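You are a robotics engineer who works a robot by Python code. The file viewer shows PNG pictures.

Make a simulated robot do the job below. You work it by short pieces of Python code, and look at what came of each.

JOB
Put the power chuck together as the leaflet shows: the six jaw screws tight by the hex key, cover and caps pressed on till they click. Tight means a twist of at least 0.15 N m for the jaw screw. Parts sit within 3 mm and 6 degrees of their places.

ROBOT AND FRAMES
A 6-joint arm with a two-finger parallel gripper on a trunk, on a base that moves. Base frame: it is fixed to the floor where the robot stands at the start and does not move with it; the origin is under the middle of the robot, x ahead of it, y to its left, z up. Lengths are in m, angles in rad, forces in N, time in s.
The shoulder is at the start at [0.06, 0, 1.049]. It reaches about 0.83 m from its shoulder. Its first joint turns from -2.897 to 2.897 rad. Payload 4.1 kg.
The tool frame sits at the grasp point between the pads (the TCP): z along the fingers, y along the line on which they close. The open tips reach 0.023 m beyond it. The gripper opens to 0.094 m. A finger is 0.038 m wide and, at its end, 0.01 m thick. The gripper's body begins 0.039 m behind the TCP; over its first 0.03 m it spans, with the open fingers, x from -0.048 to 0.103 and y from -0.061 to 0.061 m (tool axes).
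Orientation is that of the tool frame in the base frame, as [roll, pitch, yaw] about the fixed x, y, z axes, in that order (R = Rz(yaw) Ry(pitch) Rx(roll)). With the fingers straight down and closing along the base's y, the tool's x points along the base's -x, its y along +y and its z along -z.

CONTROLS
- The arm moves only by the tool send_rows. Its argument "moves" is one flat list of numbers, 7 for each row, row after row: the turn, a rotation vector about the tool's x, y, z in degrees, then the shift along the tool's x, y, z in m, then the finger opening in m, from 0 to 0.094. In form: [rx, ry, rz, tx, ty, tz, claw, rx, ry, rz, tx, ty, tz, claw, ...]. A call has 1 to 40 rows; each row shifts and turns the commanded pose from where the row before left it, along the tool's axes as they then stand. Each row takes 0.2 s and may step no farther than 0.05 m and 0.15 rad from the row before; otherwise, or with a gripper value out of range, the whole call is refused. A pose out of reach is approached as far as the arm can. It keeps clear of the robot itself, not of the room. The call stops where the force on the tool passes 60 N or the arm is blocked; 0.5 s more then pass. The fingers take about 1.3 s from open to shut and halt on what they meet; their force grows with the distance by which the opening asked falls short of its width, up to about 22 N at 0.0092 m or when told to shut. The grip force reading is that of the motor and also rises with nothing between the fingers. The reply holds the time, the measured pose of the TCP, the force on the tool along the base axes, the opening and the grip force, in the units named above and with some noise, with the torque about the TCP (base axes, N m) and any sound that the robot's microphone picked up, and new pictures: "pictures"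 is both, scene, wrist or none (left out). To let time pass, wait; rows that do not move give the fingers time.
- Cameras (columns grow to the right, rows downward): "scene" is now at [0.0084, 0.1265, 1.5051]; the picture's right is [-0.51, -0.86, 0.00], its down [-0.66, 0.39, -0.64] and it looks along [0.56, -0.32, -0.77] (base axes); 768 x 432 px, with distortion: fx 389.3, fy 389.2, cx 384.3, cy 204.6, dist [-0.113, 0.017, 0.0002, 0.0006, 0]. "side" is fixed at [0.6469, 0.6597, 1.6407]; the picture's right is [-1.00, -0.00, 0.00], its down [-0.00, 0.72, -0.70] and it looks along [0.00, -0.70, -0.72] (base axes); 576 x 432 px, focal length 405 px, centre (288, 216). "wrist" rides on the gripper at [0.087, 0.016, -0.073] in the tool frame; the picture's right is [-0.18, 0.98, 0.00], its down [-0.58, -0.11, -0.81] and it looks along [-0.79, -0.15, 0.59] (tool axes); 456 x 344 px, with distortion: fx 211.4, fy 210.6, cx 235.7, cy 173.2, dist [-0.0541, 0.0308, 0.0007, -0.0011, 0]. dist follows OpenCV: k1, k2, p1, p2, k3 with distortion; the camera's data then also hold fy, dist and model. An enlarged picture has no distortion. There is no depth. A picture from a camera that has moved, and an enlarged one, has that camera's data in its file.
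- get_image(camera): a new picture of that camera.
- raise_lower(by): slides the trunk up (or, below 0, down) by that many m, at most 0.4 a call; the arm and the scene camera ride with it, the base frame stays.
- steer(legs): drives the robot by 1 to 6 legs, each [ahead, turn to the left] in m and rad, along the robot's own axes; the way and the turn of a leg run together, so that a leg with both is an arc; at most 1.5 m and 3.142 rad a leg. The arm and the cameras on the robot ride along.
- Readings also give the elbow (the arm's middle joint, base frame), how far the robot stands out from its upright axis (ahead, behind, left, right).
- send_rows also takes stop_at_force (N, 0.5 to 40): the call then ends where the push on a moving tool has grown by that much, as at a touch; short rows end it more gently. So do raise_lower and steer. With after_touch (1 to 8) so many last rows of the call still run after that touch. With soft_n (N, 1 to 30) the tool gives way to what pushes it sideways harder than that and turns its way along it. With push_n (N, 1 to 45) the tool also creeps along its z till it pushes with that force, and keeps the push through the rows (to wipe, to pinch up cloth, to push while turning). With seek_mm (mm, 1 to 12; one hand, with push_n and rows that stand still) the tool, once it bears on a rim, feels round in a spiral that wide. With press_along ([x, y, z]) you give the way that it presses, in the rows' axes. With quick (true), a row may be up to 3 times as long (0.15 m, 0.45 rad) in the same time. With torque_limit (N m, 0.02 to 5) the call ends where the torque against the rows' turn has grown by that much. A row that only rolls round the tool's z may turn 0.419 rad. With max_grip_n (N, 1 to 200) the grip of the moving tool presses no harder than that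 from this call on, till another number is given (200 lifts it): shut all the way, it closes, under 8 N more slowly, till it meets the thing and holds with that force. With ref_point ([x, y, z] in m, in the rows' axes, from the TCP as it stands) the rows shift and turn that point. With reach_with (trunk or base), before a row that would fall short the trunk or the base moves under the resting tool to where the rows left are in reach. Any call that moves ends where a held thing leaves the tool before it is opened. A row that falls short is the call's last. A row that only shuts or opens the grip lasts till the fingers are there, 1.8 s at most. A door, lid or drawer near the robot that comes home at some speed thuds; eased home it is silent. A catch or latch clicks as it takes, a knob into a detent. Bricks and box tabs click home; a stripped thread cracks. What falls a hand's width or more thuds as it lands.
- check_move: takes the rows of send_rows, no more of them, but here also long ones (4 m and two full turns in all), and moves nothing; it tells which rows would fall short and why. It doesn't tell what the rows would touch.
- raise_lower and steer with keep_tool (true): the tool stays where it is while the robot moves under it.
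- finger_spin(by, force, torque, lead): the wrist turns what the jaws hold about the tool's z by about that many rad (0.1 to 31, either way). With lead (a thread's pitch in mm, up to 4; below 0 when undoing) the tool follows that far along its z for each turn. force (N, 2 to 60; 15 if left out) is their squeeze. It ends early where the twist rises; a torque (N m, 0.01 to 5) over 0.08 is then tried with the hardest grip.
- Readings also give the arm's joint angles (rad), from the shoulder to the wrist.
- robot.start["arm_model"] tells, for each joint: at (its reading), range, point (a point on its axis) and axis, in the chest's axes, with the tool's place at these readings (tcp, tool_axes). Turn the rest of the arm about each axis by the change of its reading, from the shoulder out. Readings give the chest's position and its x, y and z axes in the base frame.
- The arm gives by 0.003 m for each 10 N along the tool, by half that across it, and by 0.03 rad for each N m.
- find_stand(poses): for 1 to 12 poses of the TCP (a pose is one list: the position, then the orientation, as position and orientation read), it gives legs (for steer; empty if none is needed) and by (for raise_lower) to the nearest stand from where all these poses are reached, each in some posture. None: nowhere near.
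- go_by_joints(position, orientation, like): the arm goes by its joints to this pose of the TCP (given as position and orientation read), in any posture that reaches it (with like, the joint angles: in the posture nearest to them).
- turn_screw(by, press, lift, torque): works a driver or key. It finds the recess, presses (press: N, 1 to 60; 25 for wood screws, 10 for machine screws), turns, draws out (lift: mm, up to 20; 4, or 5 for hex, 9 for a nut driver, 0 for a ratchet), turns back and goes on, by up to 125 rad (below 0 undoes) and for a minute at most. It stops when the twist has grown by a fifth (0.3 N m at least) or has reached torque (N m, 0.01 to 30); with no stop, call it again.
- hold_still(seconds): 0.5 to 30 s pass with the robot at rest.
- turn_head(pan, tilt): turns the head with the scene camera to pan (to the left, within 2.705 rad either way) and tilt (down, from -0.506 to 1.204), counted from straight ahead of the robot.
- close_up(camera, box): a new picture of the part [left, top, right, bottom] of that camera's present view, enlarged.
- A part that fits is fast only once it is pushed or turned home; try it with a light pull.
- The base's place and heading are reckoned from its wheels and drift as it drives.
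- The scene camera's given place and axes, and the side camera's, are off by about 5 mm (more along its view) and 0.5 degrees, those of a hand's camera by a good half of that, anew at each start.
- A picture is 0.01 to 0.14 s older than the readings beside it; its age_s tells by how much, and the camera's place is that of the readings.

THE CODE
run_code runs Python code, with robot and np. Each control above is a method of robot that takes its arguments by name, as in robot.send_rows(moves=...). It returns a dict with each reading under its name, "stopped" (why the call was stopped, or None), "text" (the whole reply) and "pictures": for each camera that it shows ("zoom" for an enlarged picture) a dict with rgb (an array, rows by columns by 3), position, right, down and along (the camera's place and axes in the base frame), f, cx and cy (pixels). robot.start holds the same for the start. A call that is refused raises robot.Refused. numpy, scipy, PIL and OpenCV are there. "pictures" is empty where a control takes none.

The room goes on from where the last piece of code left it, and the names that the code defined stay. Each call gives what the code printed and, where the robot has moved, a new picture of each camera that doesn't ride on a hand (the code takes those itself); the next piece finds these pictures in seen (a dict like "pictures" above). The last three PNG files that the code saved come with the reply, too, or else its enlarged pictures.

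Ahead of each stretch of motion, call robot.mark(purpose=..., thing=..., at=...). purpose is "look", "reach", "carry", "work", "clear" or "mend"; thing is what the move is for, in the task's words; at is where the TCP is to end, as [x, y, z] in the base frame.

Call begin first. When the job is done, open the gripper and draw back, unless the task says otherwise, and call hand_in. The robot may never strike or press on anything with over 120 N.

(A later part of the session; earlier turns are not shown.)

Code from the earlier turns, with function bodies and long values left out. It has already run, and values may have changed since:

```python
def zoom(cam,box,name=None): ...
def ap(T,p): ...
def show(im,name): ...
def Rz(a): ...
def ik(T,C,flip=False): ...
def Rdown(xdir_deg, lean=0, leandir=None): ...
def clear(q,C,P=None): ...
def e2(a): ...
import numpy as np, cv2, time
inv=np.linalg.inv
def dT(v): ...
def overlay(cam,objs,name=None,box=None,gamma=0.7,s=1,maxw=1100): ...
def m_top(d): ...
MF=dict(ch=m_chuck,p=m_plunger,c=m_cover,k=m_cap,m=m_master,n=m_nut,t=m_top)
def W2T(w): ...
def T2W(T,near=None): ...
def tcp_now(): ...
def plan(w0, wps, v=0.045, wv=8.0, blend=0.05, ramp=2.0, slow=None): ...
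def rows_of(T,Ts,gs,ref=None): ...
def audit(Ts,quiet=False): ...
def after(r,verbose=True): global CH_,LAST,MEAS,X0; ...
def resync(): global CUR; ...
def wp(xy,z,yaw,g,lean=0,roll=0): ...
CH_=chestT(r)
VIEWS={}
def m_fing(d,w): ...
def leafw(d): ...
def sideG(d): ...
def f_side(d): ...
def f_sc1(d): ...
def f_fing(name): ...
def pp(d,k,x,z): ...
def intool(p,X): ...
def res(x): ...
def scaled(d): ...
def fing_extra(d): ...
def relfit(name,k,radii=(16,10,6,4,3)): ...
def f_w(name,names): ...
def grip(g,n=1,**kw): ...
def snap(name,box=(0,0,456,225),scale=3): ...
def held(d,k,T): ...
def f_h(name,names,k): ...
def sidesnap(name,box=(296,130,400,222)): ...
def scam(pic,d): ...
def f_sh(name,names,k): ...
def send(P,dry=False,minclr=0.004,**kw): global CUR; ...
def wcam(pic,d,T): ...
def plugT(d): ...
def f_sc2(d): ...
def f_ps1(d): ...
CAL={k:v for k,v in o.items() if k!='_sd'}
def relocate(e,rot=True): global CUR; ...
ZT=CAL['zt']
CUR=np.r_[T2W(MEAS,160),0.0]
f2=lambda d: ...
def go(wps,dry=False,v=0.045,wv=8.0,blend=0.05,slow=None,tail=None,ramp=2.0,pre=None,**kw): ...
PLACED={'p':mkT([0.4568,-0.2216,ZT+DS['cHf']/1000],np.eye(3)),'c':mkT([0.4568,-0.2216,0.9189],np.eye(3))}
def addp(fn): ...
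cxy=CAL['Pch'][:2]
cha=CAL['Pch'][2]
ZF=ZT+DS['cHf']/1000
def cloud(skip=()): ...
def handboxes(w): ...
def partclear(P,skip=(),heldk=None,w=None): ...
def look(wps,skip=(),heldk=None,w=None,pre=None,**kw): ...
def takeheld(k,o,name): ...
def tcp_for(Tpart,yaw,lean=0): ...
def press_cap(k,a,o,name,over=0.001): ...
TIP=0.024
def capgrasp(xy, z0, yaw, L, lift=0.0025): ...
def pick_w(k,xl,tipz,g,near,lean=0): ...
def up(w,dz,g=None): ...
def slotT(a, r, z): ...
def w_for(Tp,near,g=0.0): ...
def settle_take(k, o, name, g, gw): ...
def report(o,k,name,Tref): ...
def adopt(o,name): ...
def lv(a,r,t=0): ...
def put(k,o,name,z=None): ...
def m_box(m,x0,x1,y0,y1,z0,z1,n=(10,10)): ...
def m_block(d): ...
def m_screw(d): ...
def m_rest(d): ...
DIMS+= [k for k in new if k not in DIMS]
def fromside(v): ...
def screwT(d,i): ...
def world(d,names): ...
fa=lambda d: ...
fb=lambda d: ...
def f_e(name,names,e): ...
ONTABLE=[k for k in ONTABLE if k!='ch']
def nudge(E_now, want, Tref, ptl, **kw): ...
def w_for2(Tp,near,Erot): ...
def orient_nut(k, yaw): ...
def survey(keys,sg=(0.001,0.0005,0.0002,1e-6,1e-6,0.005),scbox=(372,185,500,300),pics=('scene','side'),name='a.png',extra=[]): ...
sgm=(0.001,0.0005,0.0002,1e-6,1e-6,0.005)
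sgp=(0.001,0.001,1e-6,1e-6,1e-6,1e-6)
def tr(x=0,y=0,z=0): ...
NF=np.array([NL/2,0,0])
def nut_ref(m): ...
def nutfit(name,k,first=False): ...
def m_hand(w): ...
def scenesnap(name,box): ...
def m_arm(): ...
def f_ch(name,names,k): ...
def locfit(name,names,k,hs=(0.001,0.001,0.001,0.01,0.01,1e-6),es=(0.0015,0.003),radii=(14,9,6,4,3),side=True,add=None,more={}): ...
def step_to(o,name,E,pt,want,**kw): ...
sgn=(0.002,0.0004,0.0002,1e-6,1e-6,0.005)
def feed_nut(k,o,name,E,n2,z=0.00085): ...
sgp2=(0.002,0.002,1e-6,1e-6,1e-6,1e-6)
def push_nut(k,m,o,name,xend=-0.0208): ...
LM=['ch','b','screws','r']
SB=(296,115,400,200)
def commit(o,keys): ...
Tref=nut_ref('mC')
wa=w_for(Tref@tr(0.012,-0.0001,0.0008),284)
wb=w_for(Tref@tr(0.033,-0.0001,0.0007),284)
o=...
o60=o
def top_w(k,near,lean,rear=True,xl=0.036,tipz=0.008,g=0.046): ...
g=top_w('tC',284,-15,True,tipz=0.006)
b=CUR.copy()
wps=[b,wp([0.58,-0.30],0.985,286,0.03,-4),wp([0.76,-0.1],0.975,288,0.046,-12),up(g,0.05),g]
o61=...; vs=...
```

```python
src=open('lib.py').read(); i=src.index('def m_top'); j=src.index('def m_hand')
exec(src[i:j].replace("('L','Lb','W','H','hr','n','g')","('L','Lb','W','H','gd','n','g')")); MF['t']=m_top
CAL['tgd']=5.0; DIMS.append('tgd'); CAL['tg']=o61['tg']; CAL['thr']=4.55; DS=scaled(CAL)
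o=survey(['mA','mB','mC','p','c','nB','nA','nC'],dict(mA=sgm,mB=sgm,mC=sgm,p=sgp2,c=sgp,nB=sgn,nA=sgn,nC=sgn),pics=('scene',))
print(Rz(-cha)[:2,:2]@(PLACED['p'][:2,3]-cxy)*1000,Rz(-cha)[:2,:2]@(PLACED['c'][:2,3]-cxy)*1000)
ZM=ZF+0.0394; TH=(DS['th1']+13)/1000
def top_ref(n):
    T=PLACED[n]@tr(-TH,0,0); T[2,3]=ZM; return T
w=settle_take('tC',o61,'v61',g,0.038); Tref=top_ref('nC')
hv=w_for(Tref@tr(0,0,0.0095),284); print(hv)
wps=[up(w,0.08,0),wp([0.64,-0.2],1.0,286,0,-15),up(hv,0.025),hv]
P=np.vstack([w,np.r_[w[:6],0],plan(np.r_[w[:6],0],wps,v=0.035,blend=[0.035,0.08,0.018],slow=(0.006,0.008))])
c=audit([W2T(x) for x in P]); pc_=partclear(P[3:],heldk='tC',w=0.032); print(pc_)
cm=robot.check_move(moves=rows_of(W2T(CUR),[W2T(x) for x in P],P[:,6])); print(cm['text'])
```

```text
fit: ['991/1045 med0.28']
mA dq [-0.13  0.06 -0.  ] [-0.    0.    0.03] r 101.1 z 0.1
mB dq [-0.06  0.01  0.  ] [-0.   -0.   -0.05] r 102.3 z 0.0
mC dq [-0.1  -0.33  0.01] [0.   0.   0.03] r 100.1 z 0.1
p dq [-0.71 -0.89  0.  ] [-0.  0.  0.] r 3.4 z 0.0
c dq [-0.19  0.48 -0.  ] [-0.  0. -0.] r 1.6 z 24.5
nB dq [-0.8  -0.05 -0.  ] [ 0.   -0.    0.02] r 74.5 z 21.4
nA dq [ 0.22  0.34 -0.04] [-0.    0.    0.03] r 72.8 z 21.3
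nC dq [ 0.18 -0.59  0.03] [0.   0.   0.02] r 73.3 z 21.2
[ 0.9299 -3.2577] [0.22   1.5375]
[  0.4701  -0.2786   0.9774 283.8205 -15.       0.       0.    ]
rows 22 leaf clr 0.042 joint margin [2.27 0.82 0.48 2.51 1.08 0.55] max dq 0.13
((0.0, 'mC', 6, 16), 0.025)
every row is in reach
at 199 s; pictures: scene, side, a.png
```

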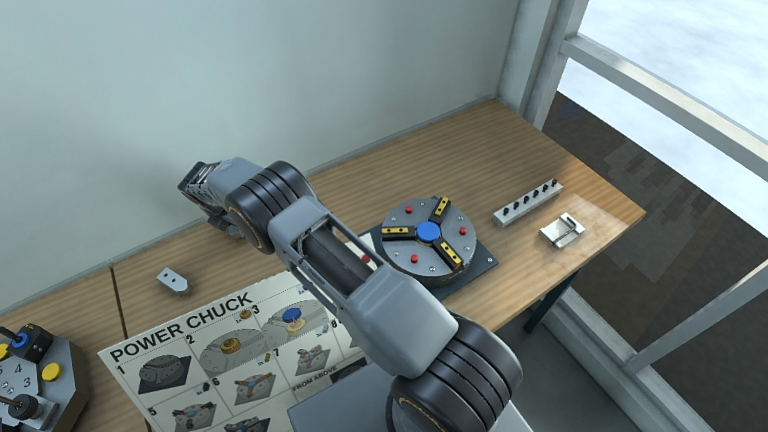

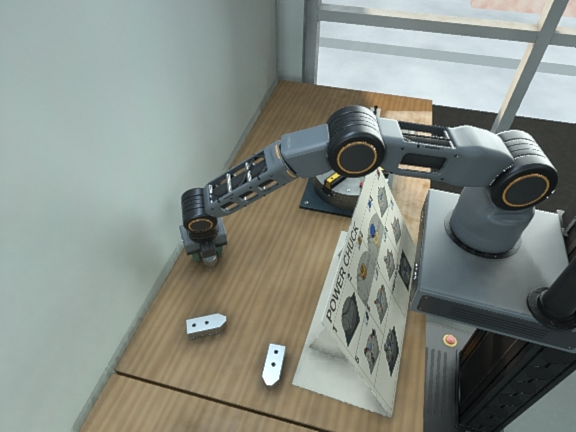

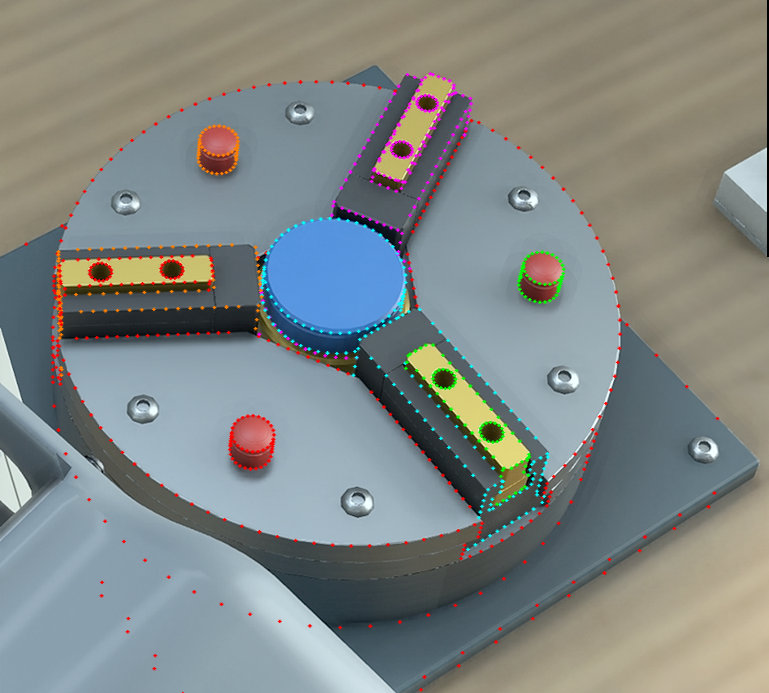

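```python
PLACED['p'][:2,3]=PLACED['c'][:2,3]
robot.mark(purpose='carry',thing='top jaw 1',at=list(w_for(Tref,284)[:3]))
r=send(P,minclr=0.02)
SB=(296,120,400,205)
p=snap('v62'); sidesnap('v62',SB)
def topfit(name,k,n,m,first=True):
    global Tref
    o,vs=locfit(name,LM,k,hs=(0.001,0.0005,0.001,0.01,0.02,0.01),radii=(24,14,9,6,4,3) if first else (14,9,6,4,3),es=(0.002,0.004),more={'q'+n:[0.0007,0.0003,0.0001,1e-6,1e-6,0.003],'q'+m:[0.0004,0.0002,0.0001,1e-6,1e-6,0.002]})
    ims=[overlay(*vs[0][1](o),maxw=1000),overlay(*vs[1][1](o),box=[130,60,560,400],s=2)]
    print('nut dq',(o['q'+n][:3]*1000).round(2),end=' '); commit(o,[n,m]); Tref=top_ref(n); E=report(o,k,name,Tref); print('holes',((ap(E,[[TH-0.013,0,0],[TH+0.013,0,0]])-[[TH-0.013,0,0],[TH+0.013,0,0]])*1000).round(2).tolist())
    return o,ims,E
o,ims,E=topfit('v62','tC','nC','mC'); show(ims[0],'a.png'); show(ims[1],'b.png')
```

```text
rows 22 leaf clr 0.042 joint margin [2.27 0.82 0.48 2.51 1.08 0.55] max dq 0.13
t 203.9 tcp [  0.469   -0.2767   0.977  283.9473 -15.0282   0.4065] err mm [-1.1  1.9 -0.4] deg [ 0.44  0.03 -0.12] F [0.0, 0.5, -2.1] M [-0.01, -0.02, 0.01] w 0.032 22.3 cz 1.1577  
   >> joints allow a turn about the tool's z of: [5.411, -0.524]
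fit: ['395/432 med0.53', '866/923 med0.33']
e mm [-1.9  1.2  0.9] deg [ 0.31  0.04 -0.08] sd [0.1  0.1  0.11] h mm [-0.6  0.1  0.1] deg [ 0.16  0.22 -0.23] sd [0.12 0.11 0.21]
nut dq [ 0.81 -0.04  0.01] nC r 72.5; mC r 99.9; 
rel mm [0.2  1.04 8.29] deg [-0.12  0.26 -0.07]
holes [[0.2, 1.03, 8.22], [0.2, 0.99, 8.11]]
at 204 s; pictures: scene, side, a.png, b.png
```

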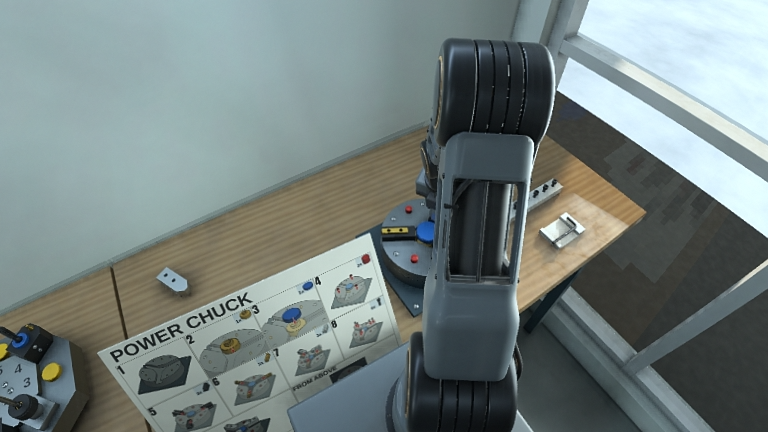

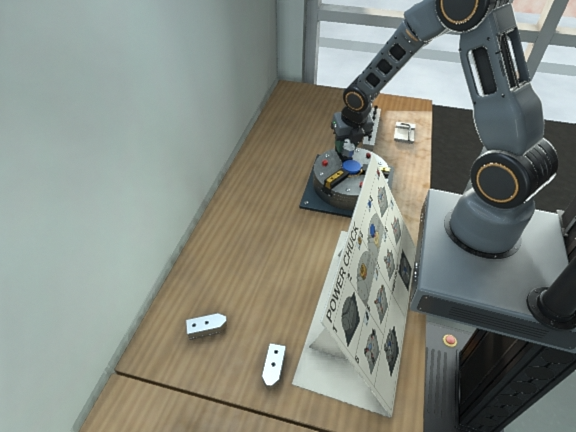

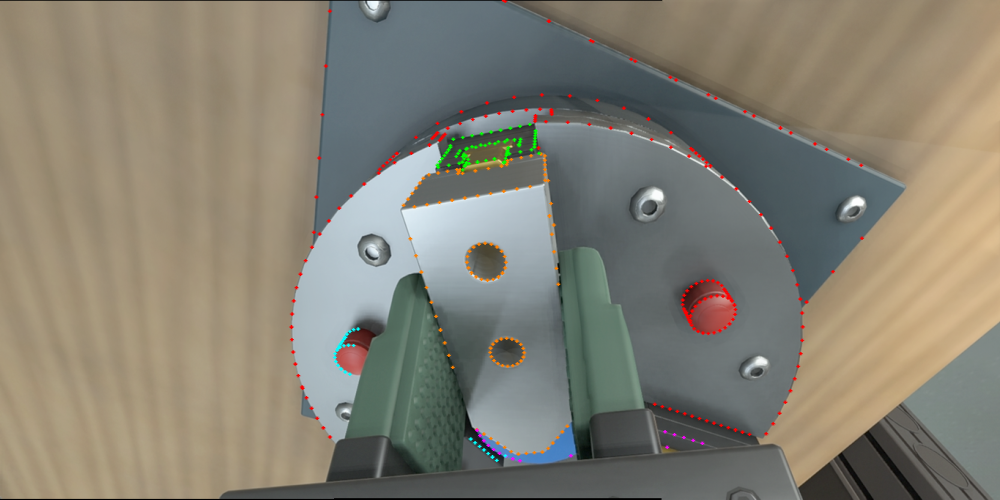

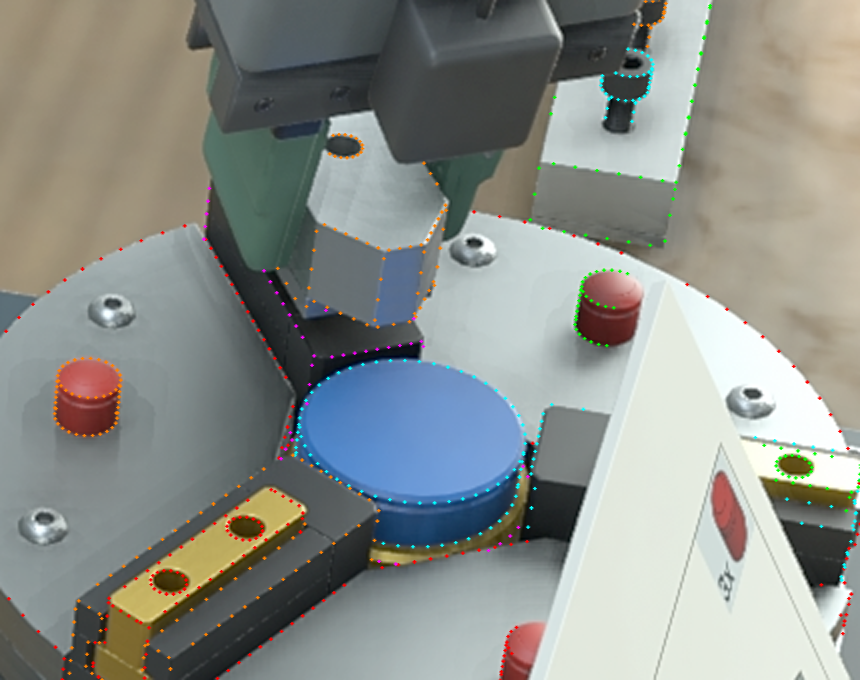

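```python
pz=zoom('wrist',[190,45,266,102]); o2=dict(o); o2['qnC']=np.zeros(6); o2['qmC']=np.zeros(6)
VIEWS['v62z']=(pz,VIEWS['v62'][1],VIEWS['v62'][2]); o2['ev62z']=o['ev62']
a=overlay(*addp(f_h('v62z',['ch'],'tC'))(o2),s=2,gamma=0.55)
b=cv2.resize(((pz['rgb']/255.)**0.55*255).astype(np.uint8),None,fx=2,fy=2,interpolation=cv2.INTER_CUBIC)
show(np.vstack([a[60:480],b[60:480]]),'a.png')
```

```text
at 204 s; pictures: a.png
```

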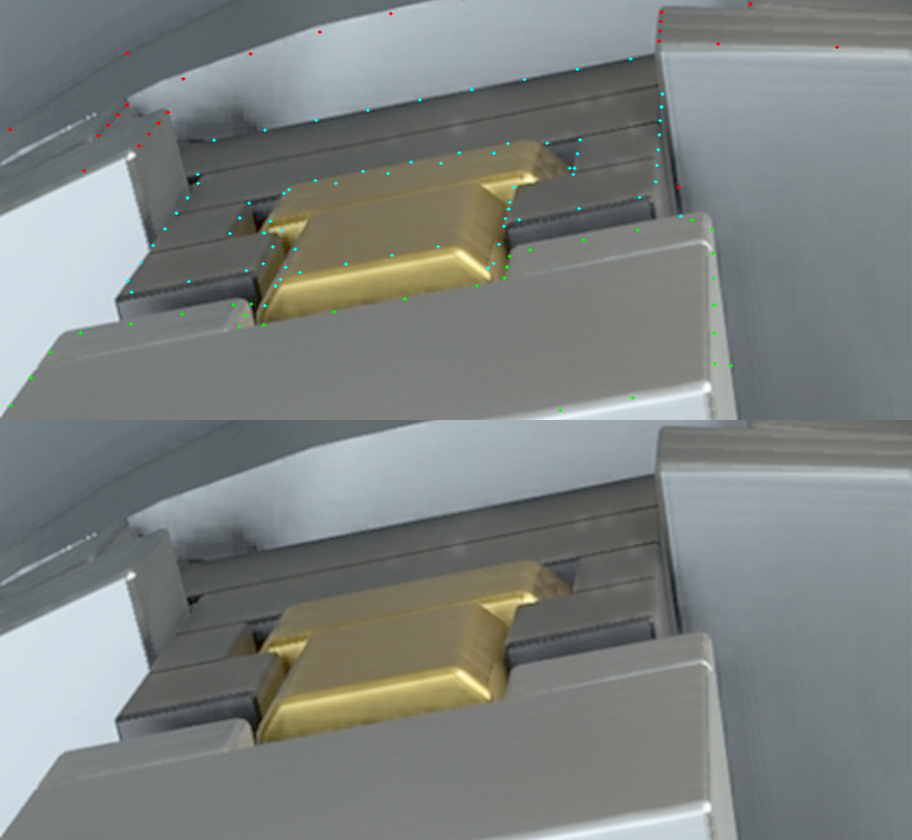

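```python
PLACED['nC']=PLACED['nC']@tr(-0.0005,0,0); Tref=top_ref('nC'); E=report(o,'tC','v62',Tref); HC=np.array([TH,0,0])
CAL['h']=o['h']; relocate(o['ev62'],rot=False)
wa=nudge(E,[0,0.0002,0.0055],Tref,HC); wb=nudge(E,[0,0.0002,-0.0008],Tref,HC)
r=go([wa,wb],v=0.002,blend=0.0005,ramp=0.5,tail=[0],stop_at_force=7)
p=snap('v63'); sidesnap('v63',SB)
o,ims,E=topfit('v63','tC','nC','mC',False); show(ims[0],'a.png')
```

```text
rel mm [0.7  1.04 8.29] deg [-0.12  0.26 -0.07]
t 205.5 tcp [  0.4709  -0.2783   0.9697 284.0081 -14.8177   0.2536] err mm [ 1.5 -0.6  2.6] deg [ 0.3  -0.18 -0.18] F [-1.2, 0.8, 2.6] M [0.1, 0.09, 0.0] w 0.032 21.8 cz 1.1578  
   >> joints allow a turn about the tool's z of: [5.411, -0.524]
fit: ['332/386 med0.49', '853/910 med0.32']
e mm [ 1.6  0.2 -1.5] deg [ 0.35 -0.09  0.  ] sd [0.1  0.1  0.11] h mm [-0.7  0.2  0.2] deg [ 0.2   0.26 -0.3 ] sd [0.11 0.11 0.21]
nut dq [0.55 0.03 0.  ] nC r 72.5; mC r 99.8; 
rel mm [-1.7   0.47  1.18] deg [-0.14  0.17 -0.2 ]
holes [[-1.7, 0.42, 1.14], [-1.7, 0.33, 1.06]]
at 206 s; pictures: scene, side, a.png
```

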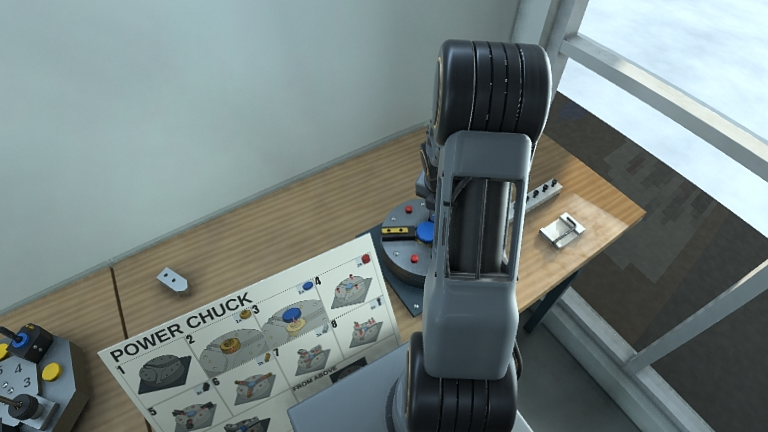

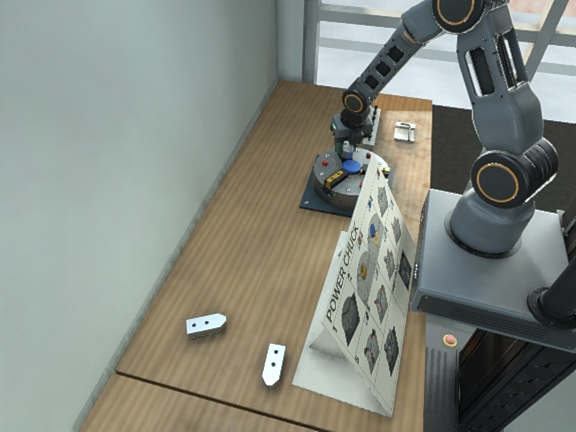

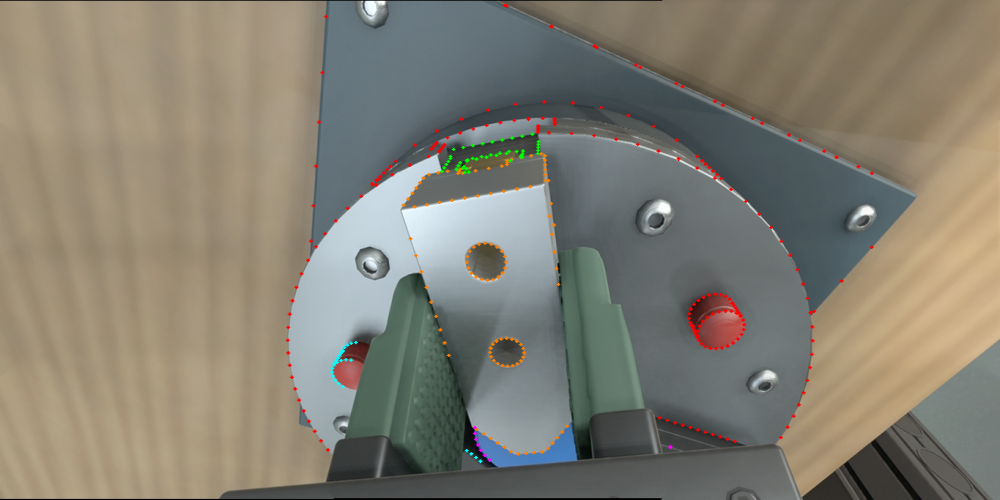

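```python
PLACED['nC']=PLACED['nC']@tr(-0.0005,0,0); Tref=top_ref('nC'); E=report(o,'tC','v63',Tref)
CAL['h']=o['h']
w=CUR.copy(); w[:3]+=Tref[:3,:3]@[0.0012,0,0.0004]
r=send(np.array([w,w]))
p=snap('v64'); sidesnap('v64',SB)
o,vs=locfit('v64',LM,'tC',hs=(0.001,0.0005,0.001,0.01,0.02,0.01),es=(0.002,0.004)); E=report(o,'tC','v64',Tref)
overlay(*vs[1][1](o),'b.png',box=[200,100,400,280],s=4);
```

```text
rel mm [-1.2   0.47  1.18] deg [-0.14  0.17 -0.2 ]
t 206.2 tcp [  0.4705  -0.2762   0.9703 283.8752 -14.909    0.3658] err mm [1.3 0.4 2.9] deg [ 0.38 -0.09 -0.05] F [1.1, -1.8, 1.4] M [0.0, 0.02, -0.02] w 0.032 22.5 cz 1.1577  
   >> joints allow a turn about the tool's z of: [5.411, -0.524]
fit: ['346/400 med0.51', '845/902 med0.34']
e mm [ 1.2 -0.2 -1.4] deg [ 0.34 -0.02 -0.1 ] sd [0.09 0.09 0.11] h mm [-0.7  0.3  0.3] deg [ 0.11  0.28 -0.48] sd [0.11 0.11 0.21]
rel mm [0.29 0.13 1.55] deg [-0.19  0.26 -0.28]
at 206 s; pictures: scene, side, b.png
```

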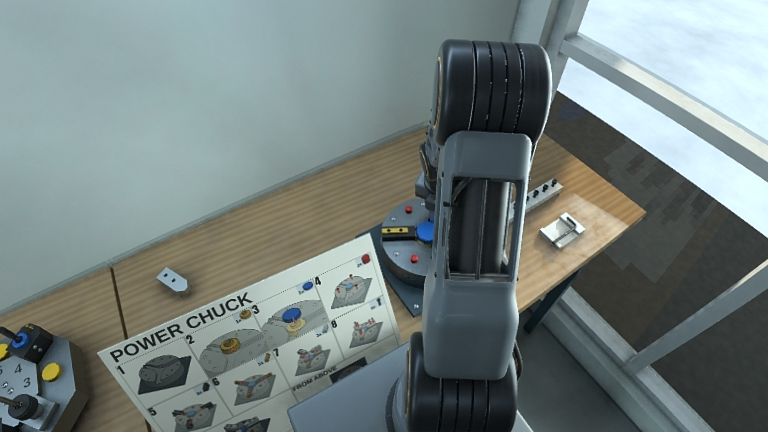

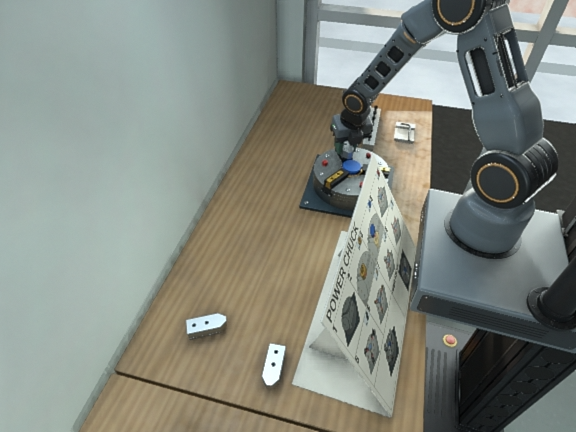

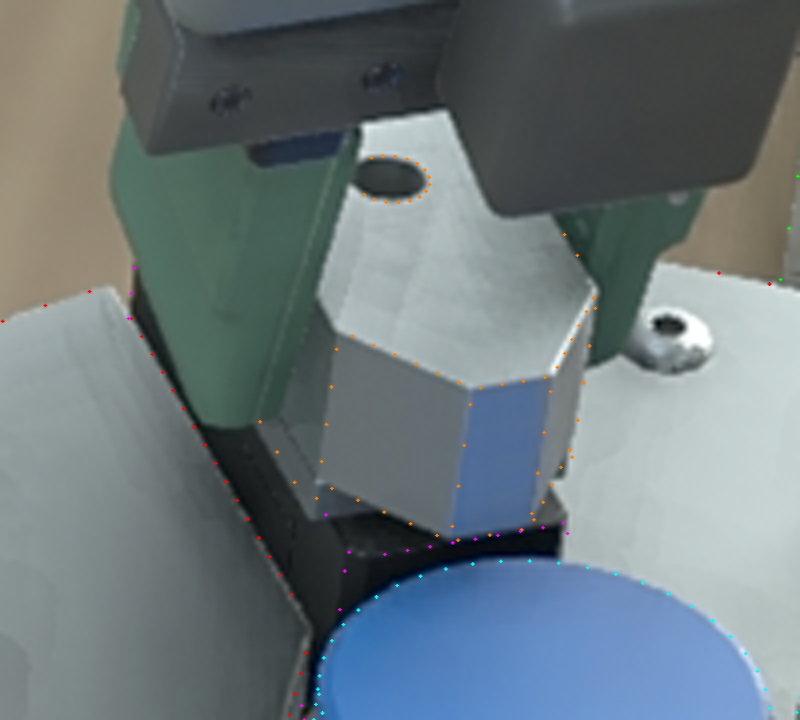

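```python
import inspect
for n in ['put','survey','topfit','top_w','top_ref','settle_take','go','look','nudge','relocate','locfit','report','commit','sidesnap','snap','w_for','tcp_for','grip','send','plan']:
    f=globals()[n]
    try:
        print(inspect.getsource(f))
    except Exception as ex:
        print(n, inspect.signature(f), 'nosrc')
print(CUR)
z=zoom('side',(296,120,400,205),'s.png')
```

```text
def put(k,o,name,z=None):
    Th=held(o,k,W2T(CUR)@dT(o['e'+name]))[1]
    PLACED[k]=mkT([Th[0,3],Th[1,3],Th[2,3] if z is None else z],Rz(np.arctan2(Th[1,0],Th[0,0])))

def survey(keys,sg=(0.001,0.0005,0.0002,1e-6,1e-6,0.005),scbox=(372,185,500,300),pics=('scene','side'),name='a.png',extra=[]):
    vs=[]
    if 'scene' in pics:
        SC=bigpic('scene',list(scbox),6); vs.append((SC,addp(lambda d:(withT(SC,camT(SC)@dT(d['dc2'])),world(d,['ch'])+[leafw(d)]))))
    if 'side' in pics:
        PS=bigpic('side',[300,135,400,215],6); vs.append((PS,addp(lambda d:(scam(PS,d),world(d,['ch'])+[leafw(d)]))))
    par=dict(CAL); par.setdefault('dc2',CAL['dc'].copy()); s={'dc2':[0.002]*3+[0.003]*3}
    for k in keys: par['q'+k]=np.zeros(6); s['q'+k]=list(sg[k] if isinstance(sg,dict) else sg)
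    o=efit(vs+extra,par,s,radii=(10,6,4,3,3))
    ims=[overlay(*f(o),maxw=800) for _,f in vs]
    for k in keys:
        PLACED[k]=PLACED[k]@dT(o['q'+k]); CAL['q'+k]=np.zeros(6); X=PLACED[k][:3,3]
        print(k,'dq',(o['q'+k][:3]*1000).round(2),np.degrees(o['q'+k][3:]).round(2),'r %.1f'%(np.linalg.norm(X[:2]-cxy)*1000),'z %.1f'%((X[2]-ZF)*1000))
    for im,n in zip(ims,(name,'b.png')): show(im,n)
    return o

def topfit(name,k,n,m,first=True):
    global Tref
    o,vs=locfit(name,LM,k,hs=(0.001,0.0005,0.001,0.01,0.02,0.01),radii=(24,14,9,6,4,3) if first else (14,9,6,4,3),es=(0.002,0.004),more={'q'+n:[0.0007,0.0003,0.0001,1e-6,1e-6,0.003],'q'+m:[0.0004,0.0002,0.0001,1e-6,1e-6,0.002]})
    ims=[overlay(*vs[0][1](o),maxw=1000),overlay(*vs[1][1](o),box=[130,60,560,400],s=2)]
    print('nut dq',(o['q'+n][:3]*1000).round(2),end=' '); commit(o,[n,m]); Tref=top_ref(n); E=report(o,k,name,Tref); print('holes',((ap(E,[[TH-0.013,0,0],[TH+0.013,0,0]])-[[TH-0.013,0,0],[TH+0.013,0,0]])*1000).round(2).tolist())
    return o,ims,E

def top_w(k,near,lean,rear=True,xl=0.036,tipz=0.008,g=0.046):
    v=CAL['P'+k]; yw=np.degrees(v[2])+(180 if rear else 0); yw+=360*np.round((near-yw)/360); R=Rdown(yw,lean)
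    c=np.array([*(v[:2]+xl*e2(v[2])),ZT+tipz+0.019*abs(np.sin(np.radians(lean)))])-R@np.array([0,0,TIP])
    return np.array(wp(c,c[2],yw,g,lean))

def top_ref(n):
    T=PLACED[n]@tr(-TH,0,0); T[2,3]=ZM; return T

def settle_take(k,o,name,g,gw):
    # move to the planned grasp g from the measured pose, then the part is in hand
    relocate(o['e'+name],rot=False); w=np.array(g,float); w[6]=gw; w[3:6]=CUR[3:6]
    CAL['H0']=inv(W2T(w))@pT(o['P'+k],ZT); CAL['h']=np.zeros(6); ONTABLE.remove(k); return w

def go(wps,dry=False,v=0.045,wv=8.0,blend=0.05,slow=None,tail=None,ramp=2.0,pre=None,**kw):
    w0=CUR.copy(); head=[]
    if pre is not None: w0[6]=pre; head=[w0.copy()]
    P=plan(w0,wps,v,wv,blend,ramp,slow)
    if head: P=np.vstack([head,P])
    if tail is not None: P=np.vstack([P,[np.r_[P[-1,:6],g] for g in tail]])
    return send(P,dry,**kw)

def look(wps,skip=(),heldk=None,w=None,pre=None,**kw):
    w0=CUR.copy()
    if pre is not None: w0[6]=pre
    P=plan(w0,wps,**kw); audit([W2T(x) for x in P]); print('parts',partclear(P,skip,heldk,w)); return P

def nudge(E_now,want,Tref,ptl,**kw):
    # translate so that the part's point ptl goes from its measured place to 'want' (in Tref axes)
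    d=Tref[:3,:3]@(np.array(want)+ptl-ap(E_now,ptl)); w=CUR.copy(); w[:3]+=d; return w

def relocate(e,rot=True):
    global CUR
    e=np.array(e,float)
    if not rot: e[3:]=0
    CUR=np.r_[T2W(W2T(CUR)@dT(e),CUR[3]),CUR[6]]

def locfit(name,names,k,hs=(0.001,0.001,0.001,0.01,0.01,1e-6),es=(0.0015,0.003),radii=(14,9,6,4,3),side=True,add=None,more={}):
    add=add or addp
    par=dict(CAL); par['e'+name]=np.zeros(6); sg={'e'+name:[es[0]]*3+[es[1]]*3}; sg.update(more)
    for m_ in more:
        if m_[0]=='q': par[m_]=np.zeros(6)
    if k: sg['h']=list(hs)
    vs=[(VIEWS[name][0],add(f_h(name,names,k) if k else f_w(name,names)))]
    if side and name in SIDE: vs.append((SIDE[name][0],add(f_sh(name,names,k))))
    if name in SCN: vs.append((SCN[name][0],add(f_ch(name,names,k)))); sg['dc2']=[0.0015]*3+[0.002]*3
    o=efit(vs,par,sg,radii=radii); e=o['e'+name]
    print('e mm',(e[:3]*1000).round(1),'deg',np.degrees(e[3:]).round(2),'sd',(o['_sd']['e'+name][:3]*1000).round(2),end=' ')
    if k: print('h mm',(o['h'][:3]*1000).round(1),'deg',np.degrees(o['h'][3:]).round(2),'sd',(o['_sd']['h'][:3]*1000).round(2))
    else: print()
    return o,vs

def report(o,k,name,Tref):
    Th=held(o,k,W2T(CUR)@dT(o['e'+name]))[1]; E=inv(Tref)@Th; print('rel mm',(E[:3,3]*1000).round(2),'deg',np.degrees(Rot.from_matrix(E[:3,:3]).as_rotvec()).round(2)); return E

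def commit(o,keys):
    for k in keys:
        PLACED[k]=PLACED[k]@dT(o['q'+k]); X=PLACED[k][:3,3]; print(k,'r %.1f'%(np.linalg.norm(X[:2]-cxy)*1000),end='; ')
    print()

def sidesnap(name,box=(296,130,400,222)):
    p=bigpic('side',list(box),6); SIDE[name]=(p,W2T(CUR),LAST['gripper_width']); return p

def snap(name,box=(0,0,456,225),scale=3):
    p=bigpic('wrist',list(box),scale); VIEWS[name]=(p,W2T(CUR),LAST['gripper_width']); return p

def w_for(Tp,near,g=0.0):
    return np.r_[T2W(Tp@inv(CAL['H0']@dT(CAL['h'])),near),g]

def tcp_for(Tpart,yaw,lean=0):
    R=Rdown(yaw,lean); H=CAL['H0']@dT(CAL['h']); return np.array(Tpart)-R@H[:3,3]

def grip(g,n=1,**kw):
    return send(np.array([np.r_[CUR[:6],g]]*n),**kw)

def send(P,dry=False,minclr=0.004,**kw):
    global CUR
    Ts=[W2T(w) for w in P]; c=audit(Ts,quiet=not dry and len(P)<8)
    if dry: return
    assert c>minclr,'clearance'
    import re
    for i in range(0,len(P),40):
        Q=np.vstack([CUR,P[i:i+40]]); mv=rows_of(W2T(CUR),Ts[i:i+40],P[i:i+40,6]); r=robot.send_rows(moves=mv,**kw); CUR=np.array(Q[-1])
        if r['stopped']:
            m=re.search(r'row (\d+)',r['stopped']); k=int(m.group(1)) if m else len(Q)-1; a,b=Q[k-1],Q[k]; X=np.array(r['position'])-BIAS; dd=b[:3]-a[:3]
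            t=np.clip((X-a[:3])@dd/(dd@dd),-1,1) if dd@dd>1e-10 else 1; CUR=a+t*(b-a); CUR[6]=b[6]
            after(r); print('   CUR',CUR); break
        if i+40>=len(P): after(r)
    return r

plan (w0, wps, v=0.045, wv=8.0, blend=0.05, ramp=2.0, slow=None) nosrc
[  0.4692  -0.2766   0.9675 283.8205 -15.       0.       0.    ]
at 206 s; pictures: s.png
```

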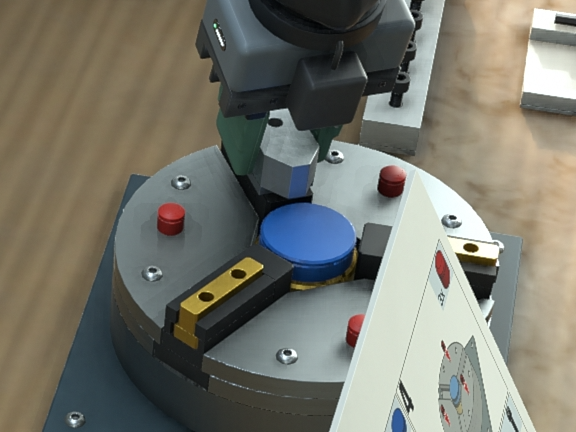

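```python
put('tC',o,'v64')
print(PLACED['tC'][:3,3]-[0,0,ZM], DS)
relocate(o['ev64'],rot=False)
robot.mark(purpose='clear',thing='top jaw',at=list(CUR[:3]))
r=grip(0.044)
snap('v65'); sidesnap('v65',(296,120,400,205))
o,vs=locfit('v65',LM,None,more={'qtC':[0.001,0.0007,0.0015,0.02,0.01,0.01],'qmC':[0.0005,0.0002,0.0001,1e-6,1e-6,0.002]})
print('tC dq',(o['qtC'][:3]*1000).round(2),np.degrees(o['qtC'][3:]).round(2),'sd',(o['_sd']['qtC'][:3]*1000).round(2),'mC',(o['qmC'][:3]*1000).round(2))
show(overlay(*vs[0][1](o),maxw=1200),'a.png'); show(overlay(*vs[1][1](o),box=[130,60,560,400],s=2),'b.png')
```

```text
[ 0.4799 -0.319   0.0015] {'cR': np.float64(104.88870773449422), 'cw': np.float64(29.26835683590926), 'cw2': np.float64(39.23963867473501), 'cri': np.float64(34.07324946934989), 'cHt': np.float64(69.42806469610854), 'cHm': np.float64(57.72123115487036), 'cHf': np.float64(46.00833793464744), 'crn': np.float64(76.10158246945662), 'cnr': np.float64(3.021009008615899), 'cHn': np.float64(78.28689467523968), 'chb': np.float64(10.2087535156354), 'cB': np.float64(119.7378610305987), 'pR': np.float64(29.2038734326403), 'pH': np.float64(23.326624005869988), 'pr': np.float64(14.969619562840803), 'pHb': np.float64(34.07992943058996), 'pc': np.float64(1.5055172052931547), 'ph': np.float64(8.945101667230057), 'vR': np.float64(25.874336119431725), 'vH': np.float64(13.966650599268911), 'kR': np.float64(7.35482938647064), 'kH': np.float64(11.294310633697341), 'nhr': np.float64(3.9893208081464326), 'thr': np.float64(4.566735522722569), 'tg': np.float64(12.597553501849037), 'mL': np.float64(72.90151192493924), 'mW': np.float64(27.84400368048925), 'mWf': np.float64(37.71358049761794), 'mH': np.float64(39.15839837168407), 'mhf': np.float64(10.530550817701744), 'mws': np.float64(12.616262637504324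), 'mwt': np.float64(18.928591626459465), 'mhl': np.float64(30.245072059683764), 'mhs': np.float64(21.23626943830849), 'mLs': np.float64(55.95680295094388), 'mc': np.float64(1.6318229146314203), 'mcf': np.float64(2.5576937942820224), 'nL': np.float64(55.48642457661685), 'nW': np.float64(11.723649615331768), 'nWf': np.float64(17.821542125873286), 'nH': np.float64(22.223704439345354), 'nhf': np.float64(7.617011346266595), 'nh': np.float64(13.084153835435478), 'nc': np.float64(1.4767116060259728), 'ncf': np.float64(1.9592415420355003), 'tL': np.float64(80.86378164864585), 'tLb': np.float64(66.78163394871832), 'tW': np.float64(31.832095217231203), 'tH': np.float64(27.024260266576054), 'tn': np.float64(9.798270017663912), 'th1': np.float64(14.940313801879206), 'th2': np.float64(40.97795859074112), 'bW': np.float64(36.16476981919743), 'bL': np.float64(224.21415226827838), 'bH': np.float64(21.178286508827323), 'sR': np.float64(6.301586626233978), 'sH': np.float64(8.188695194220818), 'sr': np.float64(3.5524605755802656), 'sL': np.float64(30.110344105863092), 'sz': np.float64(33.45590458384141), 'ss': np.float64(36.01481308181494), 'rW': np.float64(63.90493169561317), 'rL': np.float64(99.92057824899558), 'rH': np.float64(12.269847214801814), 'ra': np.float64(23.711874898253846), 'rb': np.float64(9.795920948404788), 'rh': np.float64(2.392743146853414), 'tgd': np.float64(5.018390684310515)}
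t 206.9 tcp [  0.47    -0.276    0.969  283.7995 -14.9132   0.4356] err mm [ 0.5  1.3 -0.2] deg [ 0.43 -0.09  0.02] F [0.0, -0.4, -0.6] M [0.01, 0.04, 0.01] w 0.0441 0.1 cz 1.1577  
   >> mean force: [0.18, -0.18, 0.85] | joints allow a turn about the tool's z of: [5.411, -0.524]
fit: ['365/423 med0.48', '833/897 med0.32']
e mm [-0.5  0.1  1.3] deg [ 0.21 -0.    0.04] sd [0.09 0.09 0.11] 
tC dq [ 0.09  0.23 -0.55] [0.59 0.06 0.18] sd [0.12 0.13 0.22] mC [-0.26  0.04 -0.02]
at 207 s; pictures: scene, side, a.png, b.png
```

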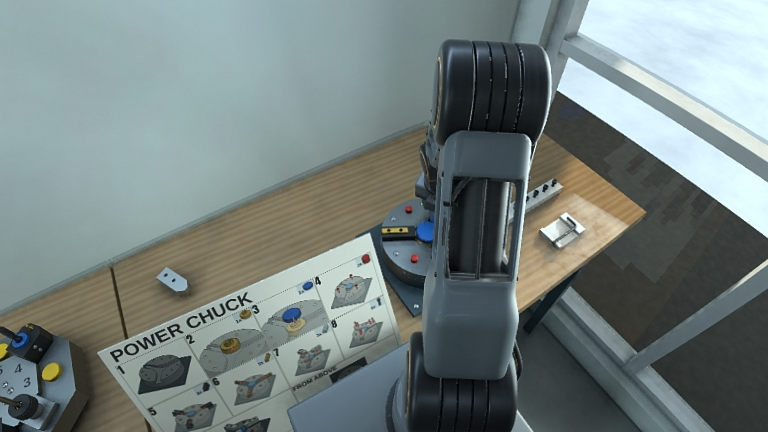

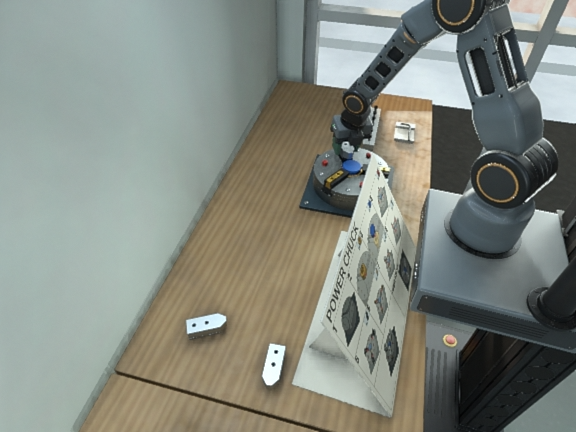

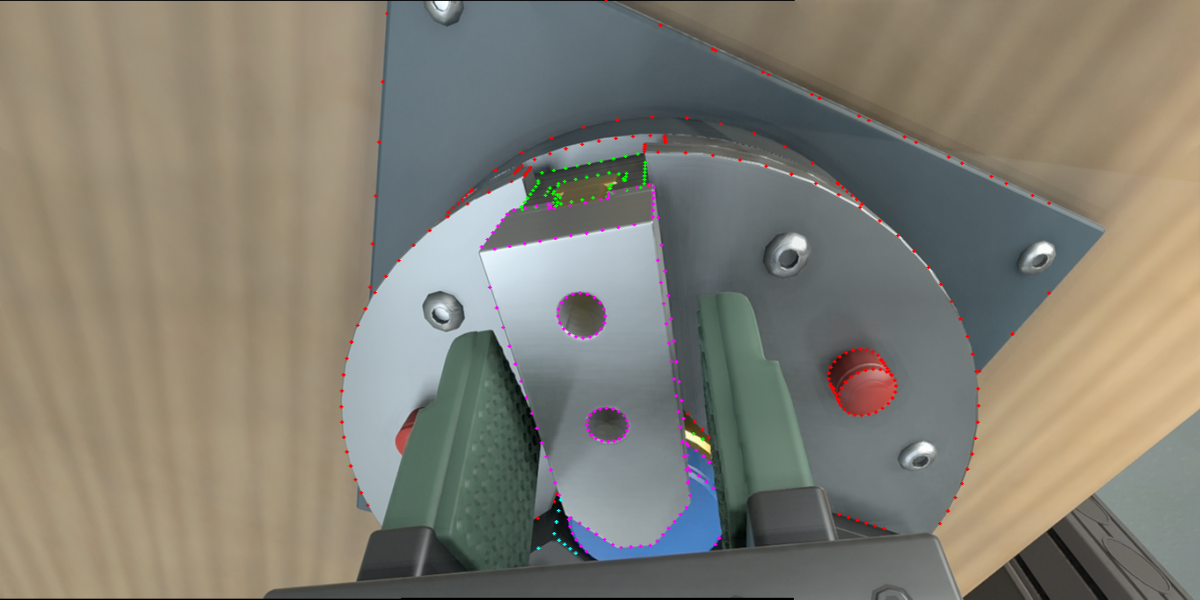

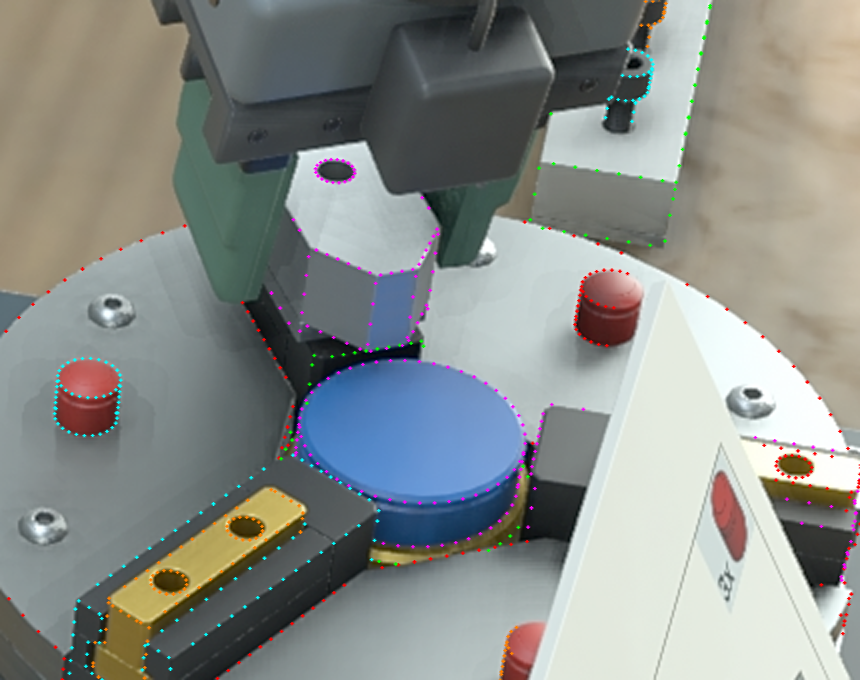

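```python
commit(o,['tC','mC']); relocate(o['ev65'],rot=False)
print(PLACED['tC'][:3,3]-[0,0,ZM], ONTABLE, CAL['PtA'],CAL['PtB'])
g=top_w('tA',200,10,rear=False,tipz=0.006); print(g)
def back(w,d,g=None):
    T=W2T(w); x=np.array(w,float); x[:3]-=T[:3,2]*d
    if g is not None: x[6]=g
    return x
wps=[up(CUR,0.055,0.046), wp((0.62,-0.08),1.02,245,0.046,0), back(g,0.07), back(g,0.012)]
P=look(wps,skip=('tC',),blend=0.05); print(len(P))
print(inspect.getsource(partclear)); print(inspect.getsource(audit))
```

```text
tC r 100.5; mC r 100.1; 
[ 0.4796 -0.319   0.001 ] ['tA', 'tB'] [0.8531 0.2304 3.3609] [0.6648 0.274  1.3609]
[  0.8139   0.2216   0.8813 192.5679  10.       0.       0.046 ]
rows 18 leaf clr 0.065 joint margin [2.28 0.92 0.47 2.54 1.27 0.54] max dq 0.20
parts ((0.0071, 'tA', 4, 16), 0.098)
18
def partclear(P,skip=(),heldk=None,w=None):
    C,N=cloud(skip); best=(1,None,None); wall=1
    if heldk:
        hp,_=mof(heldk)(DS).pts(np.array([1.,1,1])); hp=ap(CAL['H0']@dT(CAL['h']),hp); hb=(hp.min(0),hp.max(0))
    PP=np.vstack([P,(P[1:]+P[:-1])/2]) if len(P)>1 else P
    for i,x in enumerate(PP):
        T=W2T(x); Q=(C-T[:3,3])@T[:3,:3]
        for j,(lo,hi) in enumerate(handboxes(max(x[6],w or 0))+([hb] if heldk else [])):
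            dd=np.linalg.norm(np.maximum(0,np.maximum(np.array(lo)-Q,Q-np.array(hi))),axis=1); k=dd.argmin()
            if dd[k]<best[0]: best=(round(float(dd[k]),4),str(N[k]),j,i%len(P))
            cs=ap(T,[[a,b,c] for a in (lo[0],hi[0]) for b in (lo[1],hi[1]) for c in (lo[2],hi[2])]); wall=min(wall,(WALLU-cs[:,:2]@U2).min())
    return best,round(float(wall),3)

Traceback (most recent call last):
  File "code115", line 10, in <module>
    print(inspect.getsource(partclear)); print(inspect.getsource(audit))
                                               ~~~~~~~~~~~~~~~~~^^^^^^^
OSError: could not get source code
at 207 s; pictures: none, as the robot has not moved
```

```python
robot.mark(purpose='reach',thing='top jaw',at=list(g[:3]))
r=go(wps,blend=0.05)
snap('v66',(0,0,456,300)); 
par_more={'PtA':[0.003,0.003,0.03]}
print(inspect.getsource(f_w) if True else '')
```

```text
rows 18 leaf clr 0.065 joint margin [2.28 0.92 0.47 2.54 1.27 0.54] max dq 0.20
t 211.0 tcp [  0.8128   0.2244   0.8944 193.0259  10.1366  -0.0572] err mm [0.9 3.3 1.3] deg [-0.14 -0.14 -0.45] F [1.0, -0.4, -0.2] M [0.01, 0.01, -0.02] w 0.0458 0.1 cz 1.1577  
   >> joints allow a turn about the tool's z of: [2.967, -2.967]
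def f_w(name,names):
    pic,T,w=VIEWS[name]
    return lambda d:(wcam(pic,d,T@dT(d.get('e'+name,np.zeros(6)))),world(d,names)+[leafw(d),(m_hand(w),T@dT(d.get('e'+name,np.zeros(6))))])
at 211 s; pictures: scene, side, 1351_zoom.png, 1352_zoom.png, 1353_zoom.png
```

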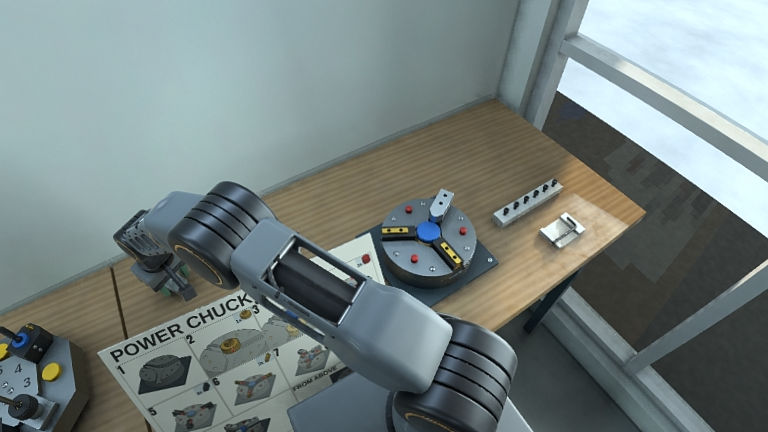

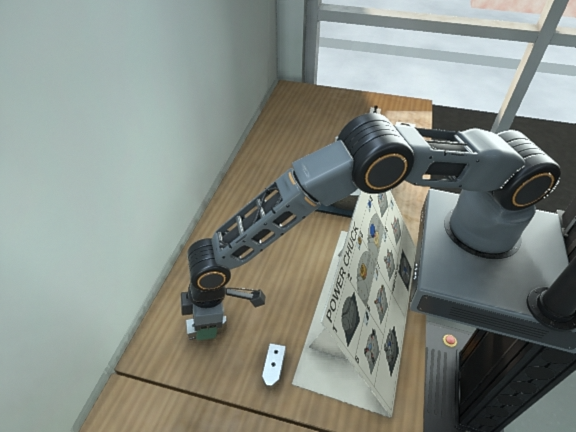

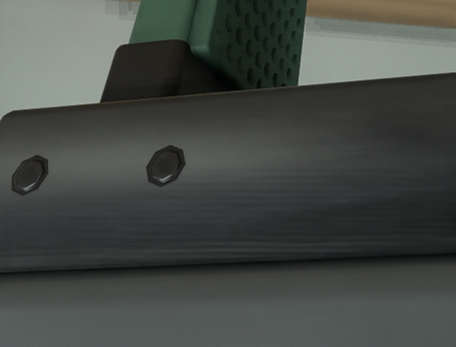

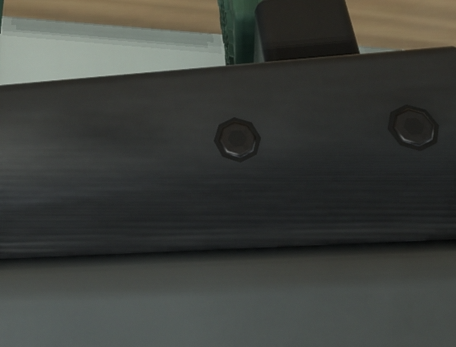

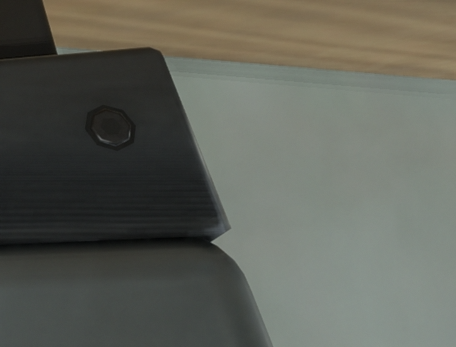

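```python
o,vs=locfit('v66',['tA','tB'],None,side=False,es=(0.002,0.004),radii=(24,14,9,6,4,3),more={'PtA':[0.0005,0.0005,0.01]})
print(o['PtA'])
show(overlay(*vs[0][1](o),maxw=1000),'c.png')
oS=survey(['tC','mC','mB','nB','mA','nA'],{'tC':(0.001,0.0005,0.001,0.01,0.01,0.005),'mC':sgm,'mB':sgm,'mA':sgm,'nA':sgn,'nB':sgn},pics=('scene',),scbox=(372,175,500,300))
```

```text
fit: ['129/141 med0.34']
e mm [-1.   1.   0.8] deg [-0.04  0.09 -0.02] sd [0.49 0.52 0.21] 
[0.8531 0.2303 3.3587]
fit: ['995/1040 med0.27']
tC dq [ 0.02 -0.03 -0.06] [-0.48 -0.02  0.05] r 100.5 z 40.3
mC dq [-0.06 -0.12  0.  ] [ 0.   -0.    0.01] r 100.2 z 0.0
mB dq [-0.07  0.03  0.01] [ 0.   -0.   -0.04] r 102.4 z 0.0
nB dq [0.   0.01 0.01] [ 0. -0. -0.] r 74.5 z 21.4
mA dq [0.01 0.03 0.  ] [0.   0.   0.01] r 101.1 z 0.1
nA dq [ 0.02  0.06 -0.  ] [-0.    0.    0.04] r 72.8 z 21.3
at 211 s; pictures: c.png, a.png
```

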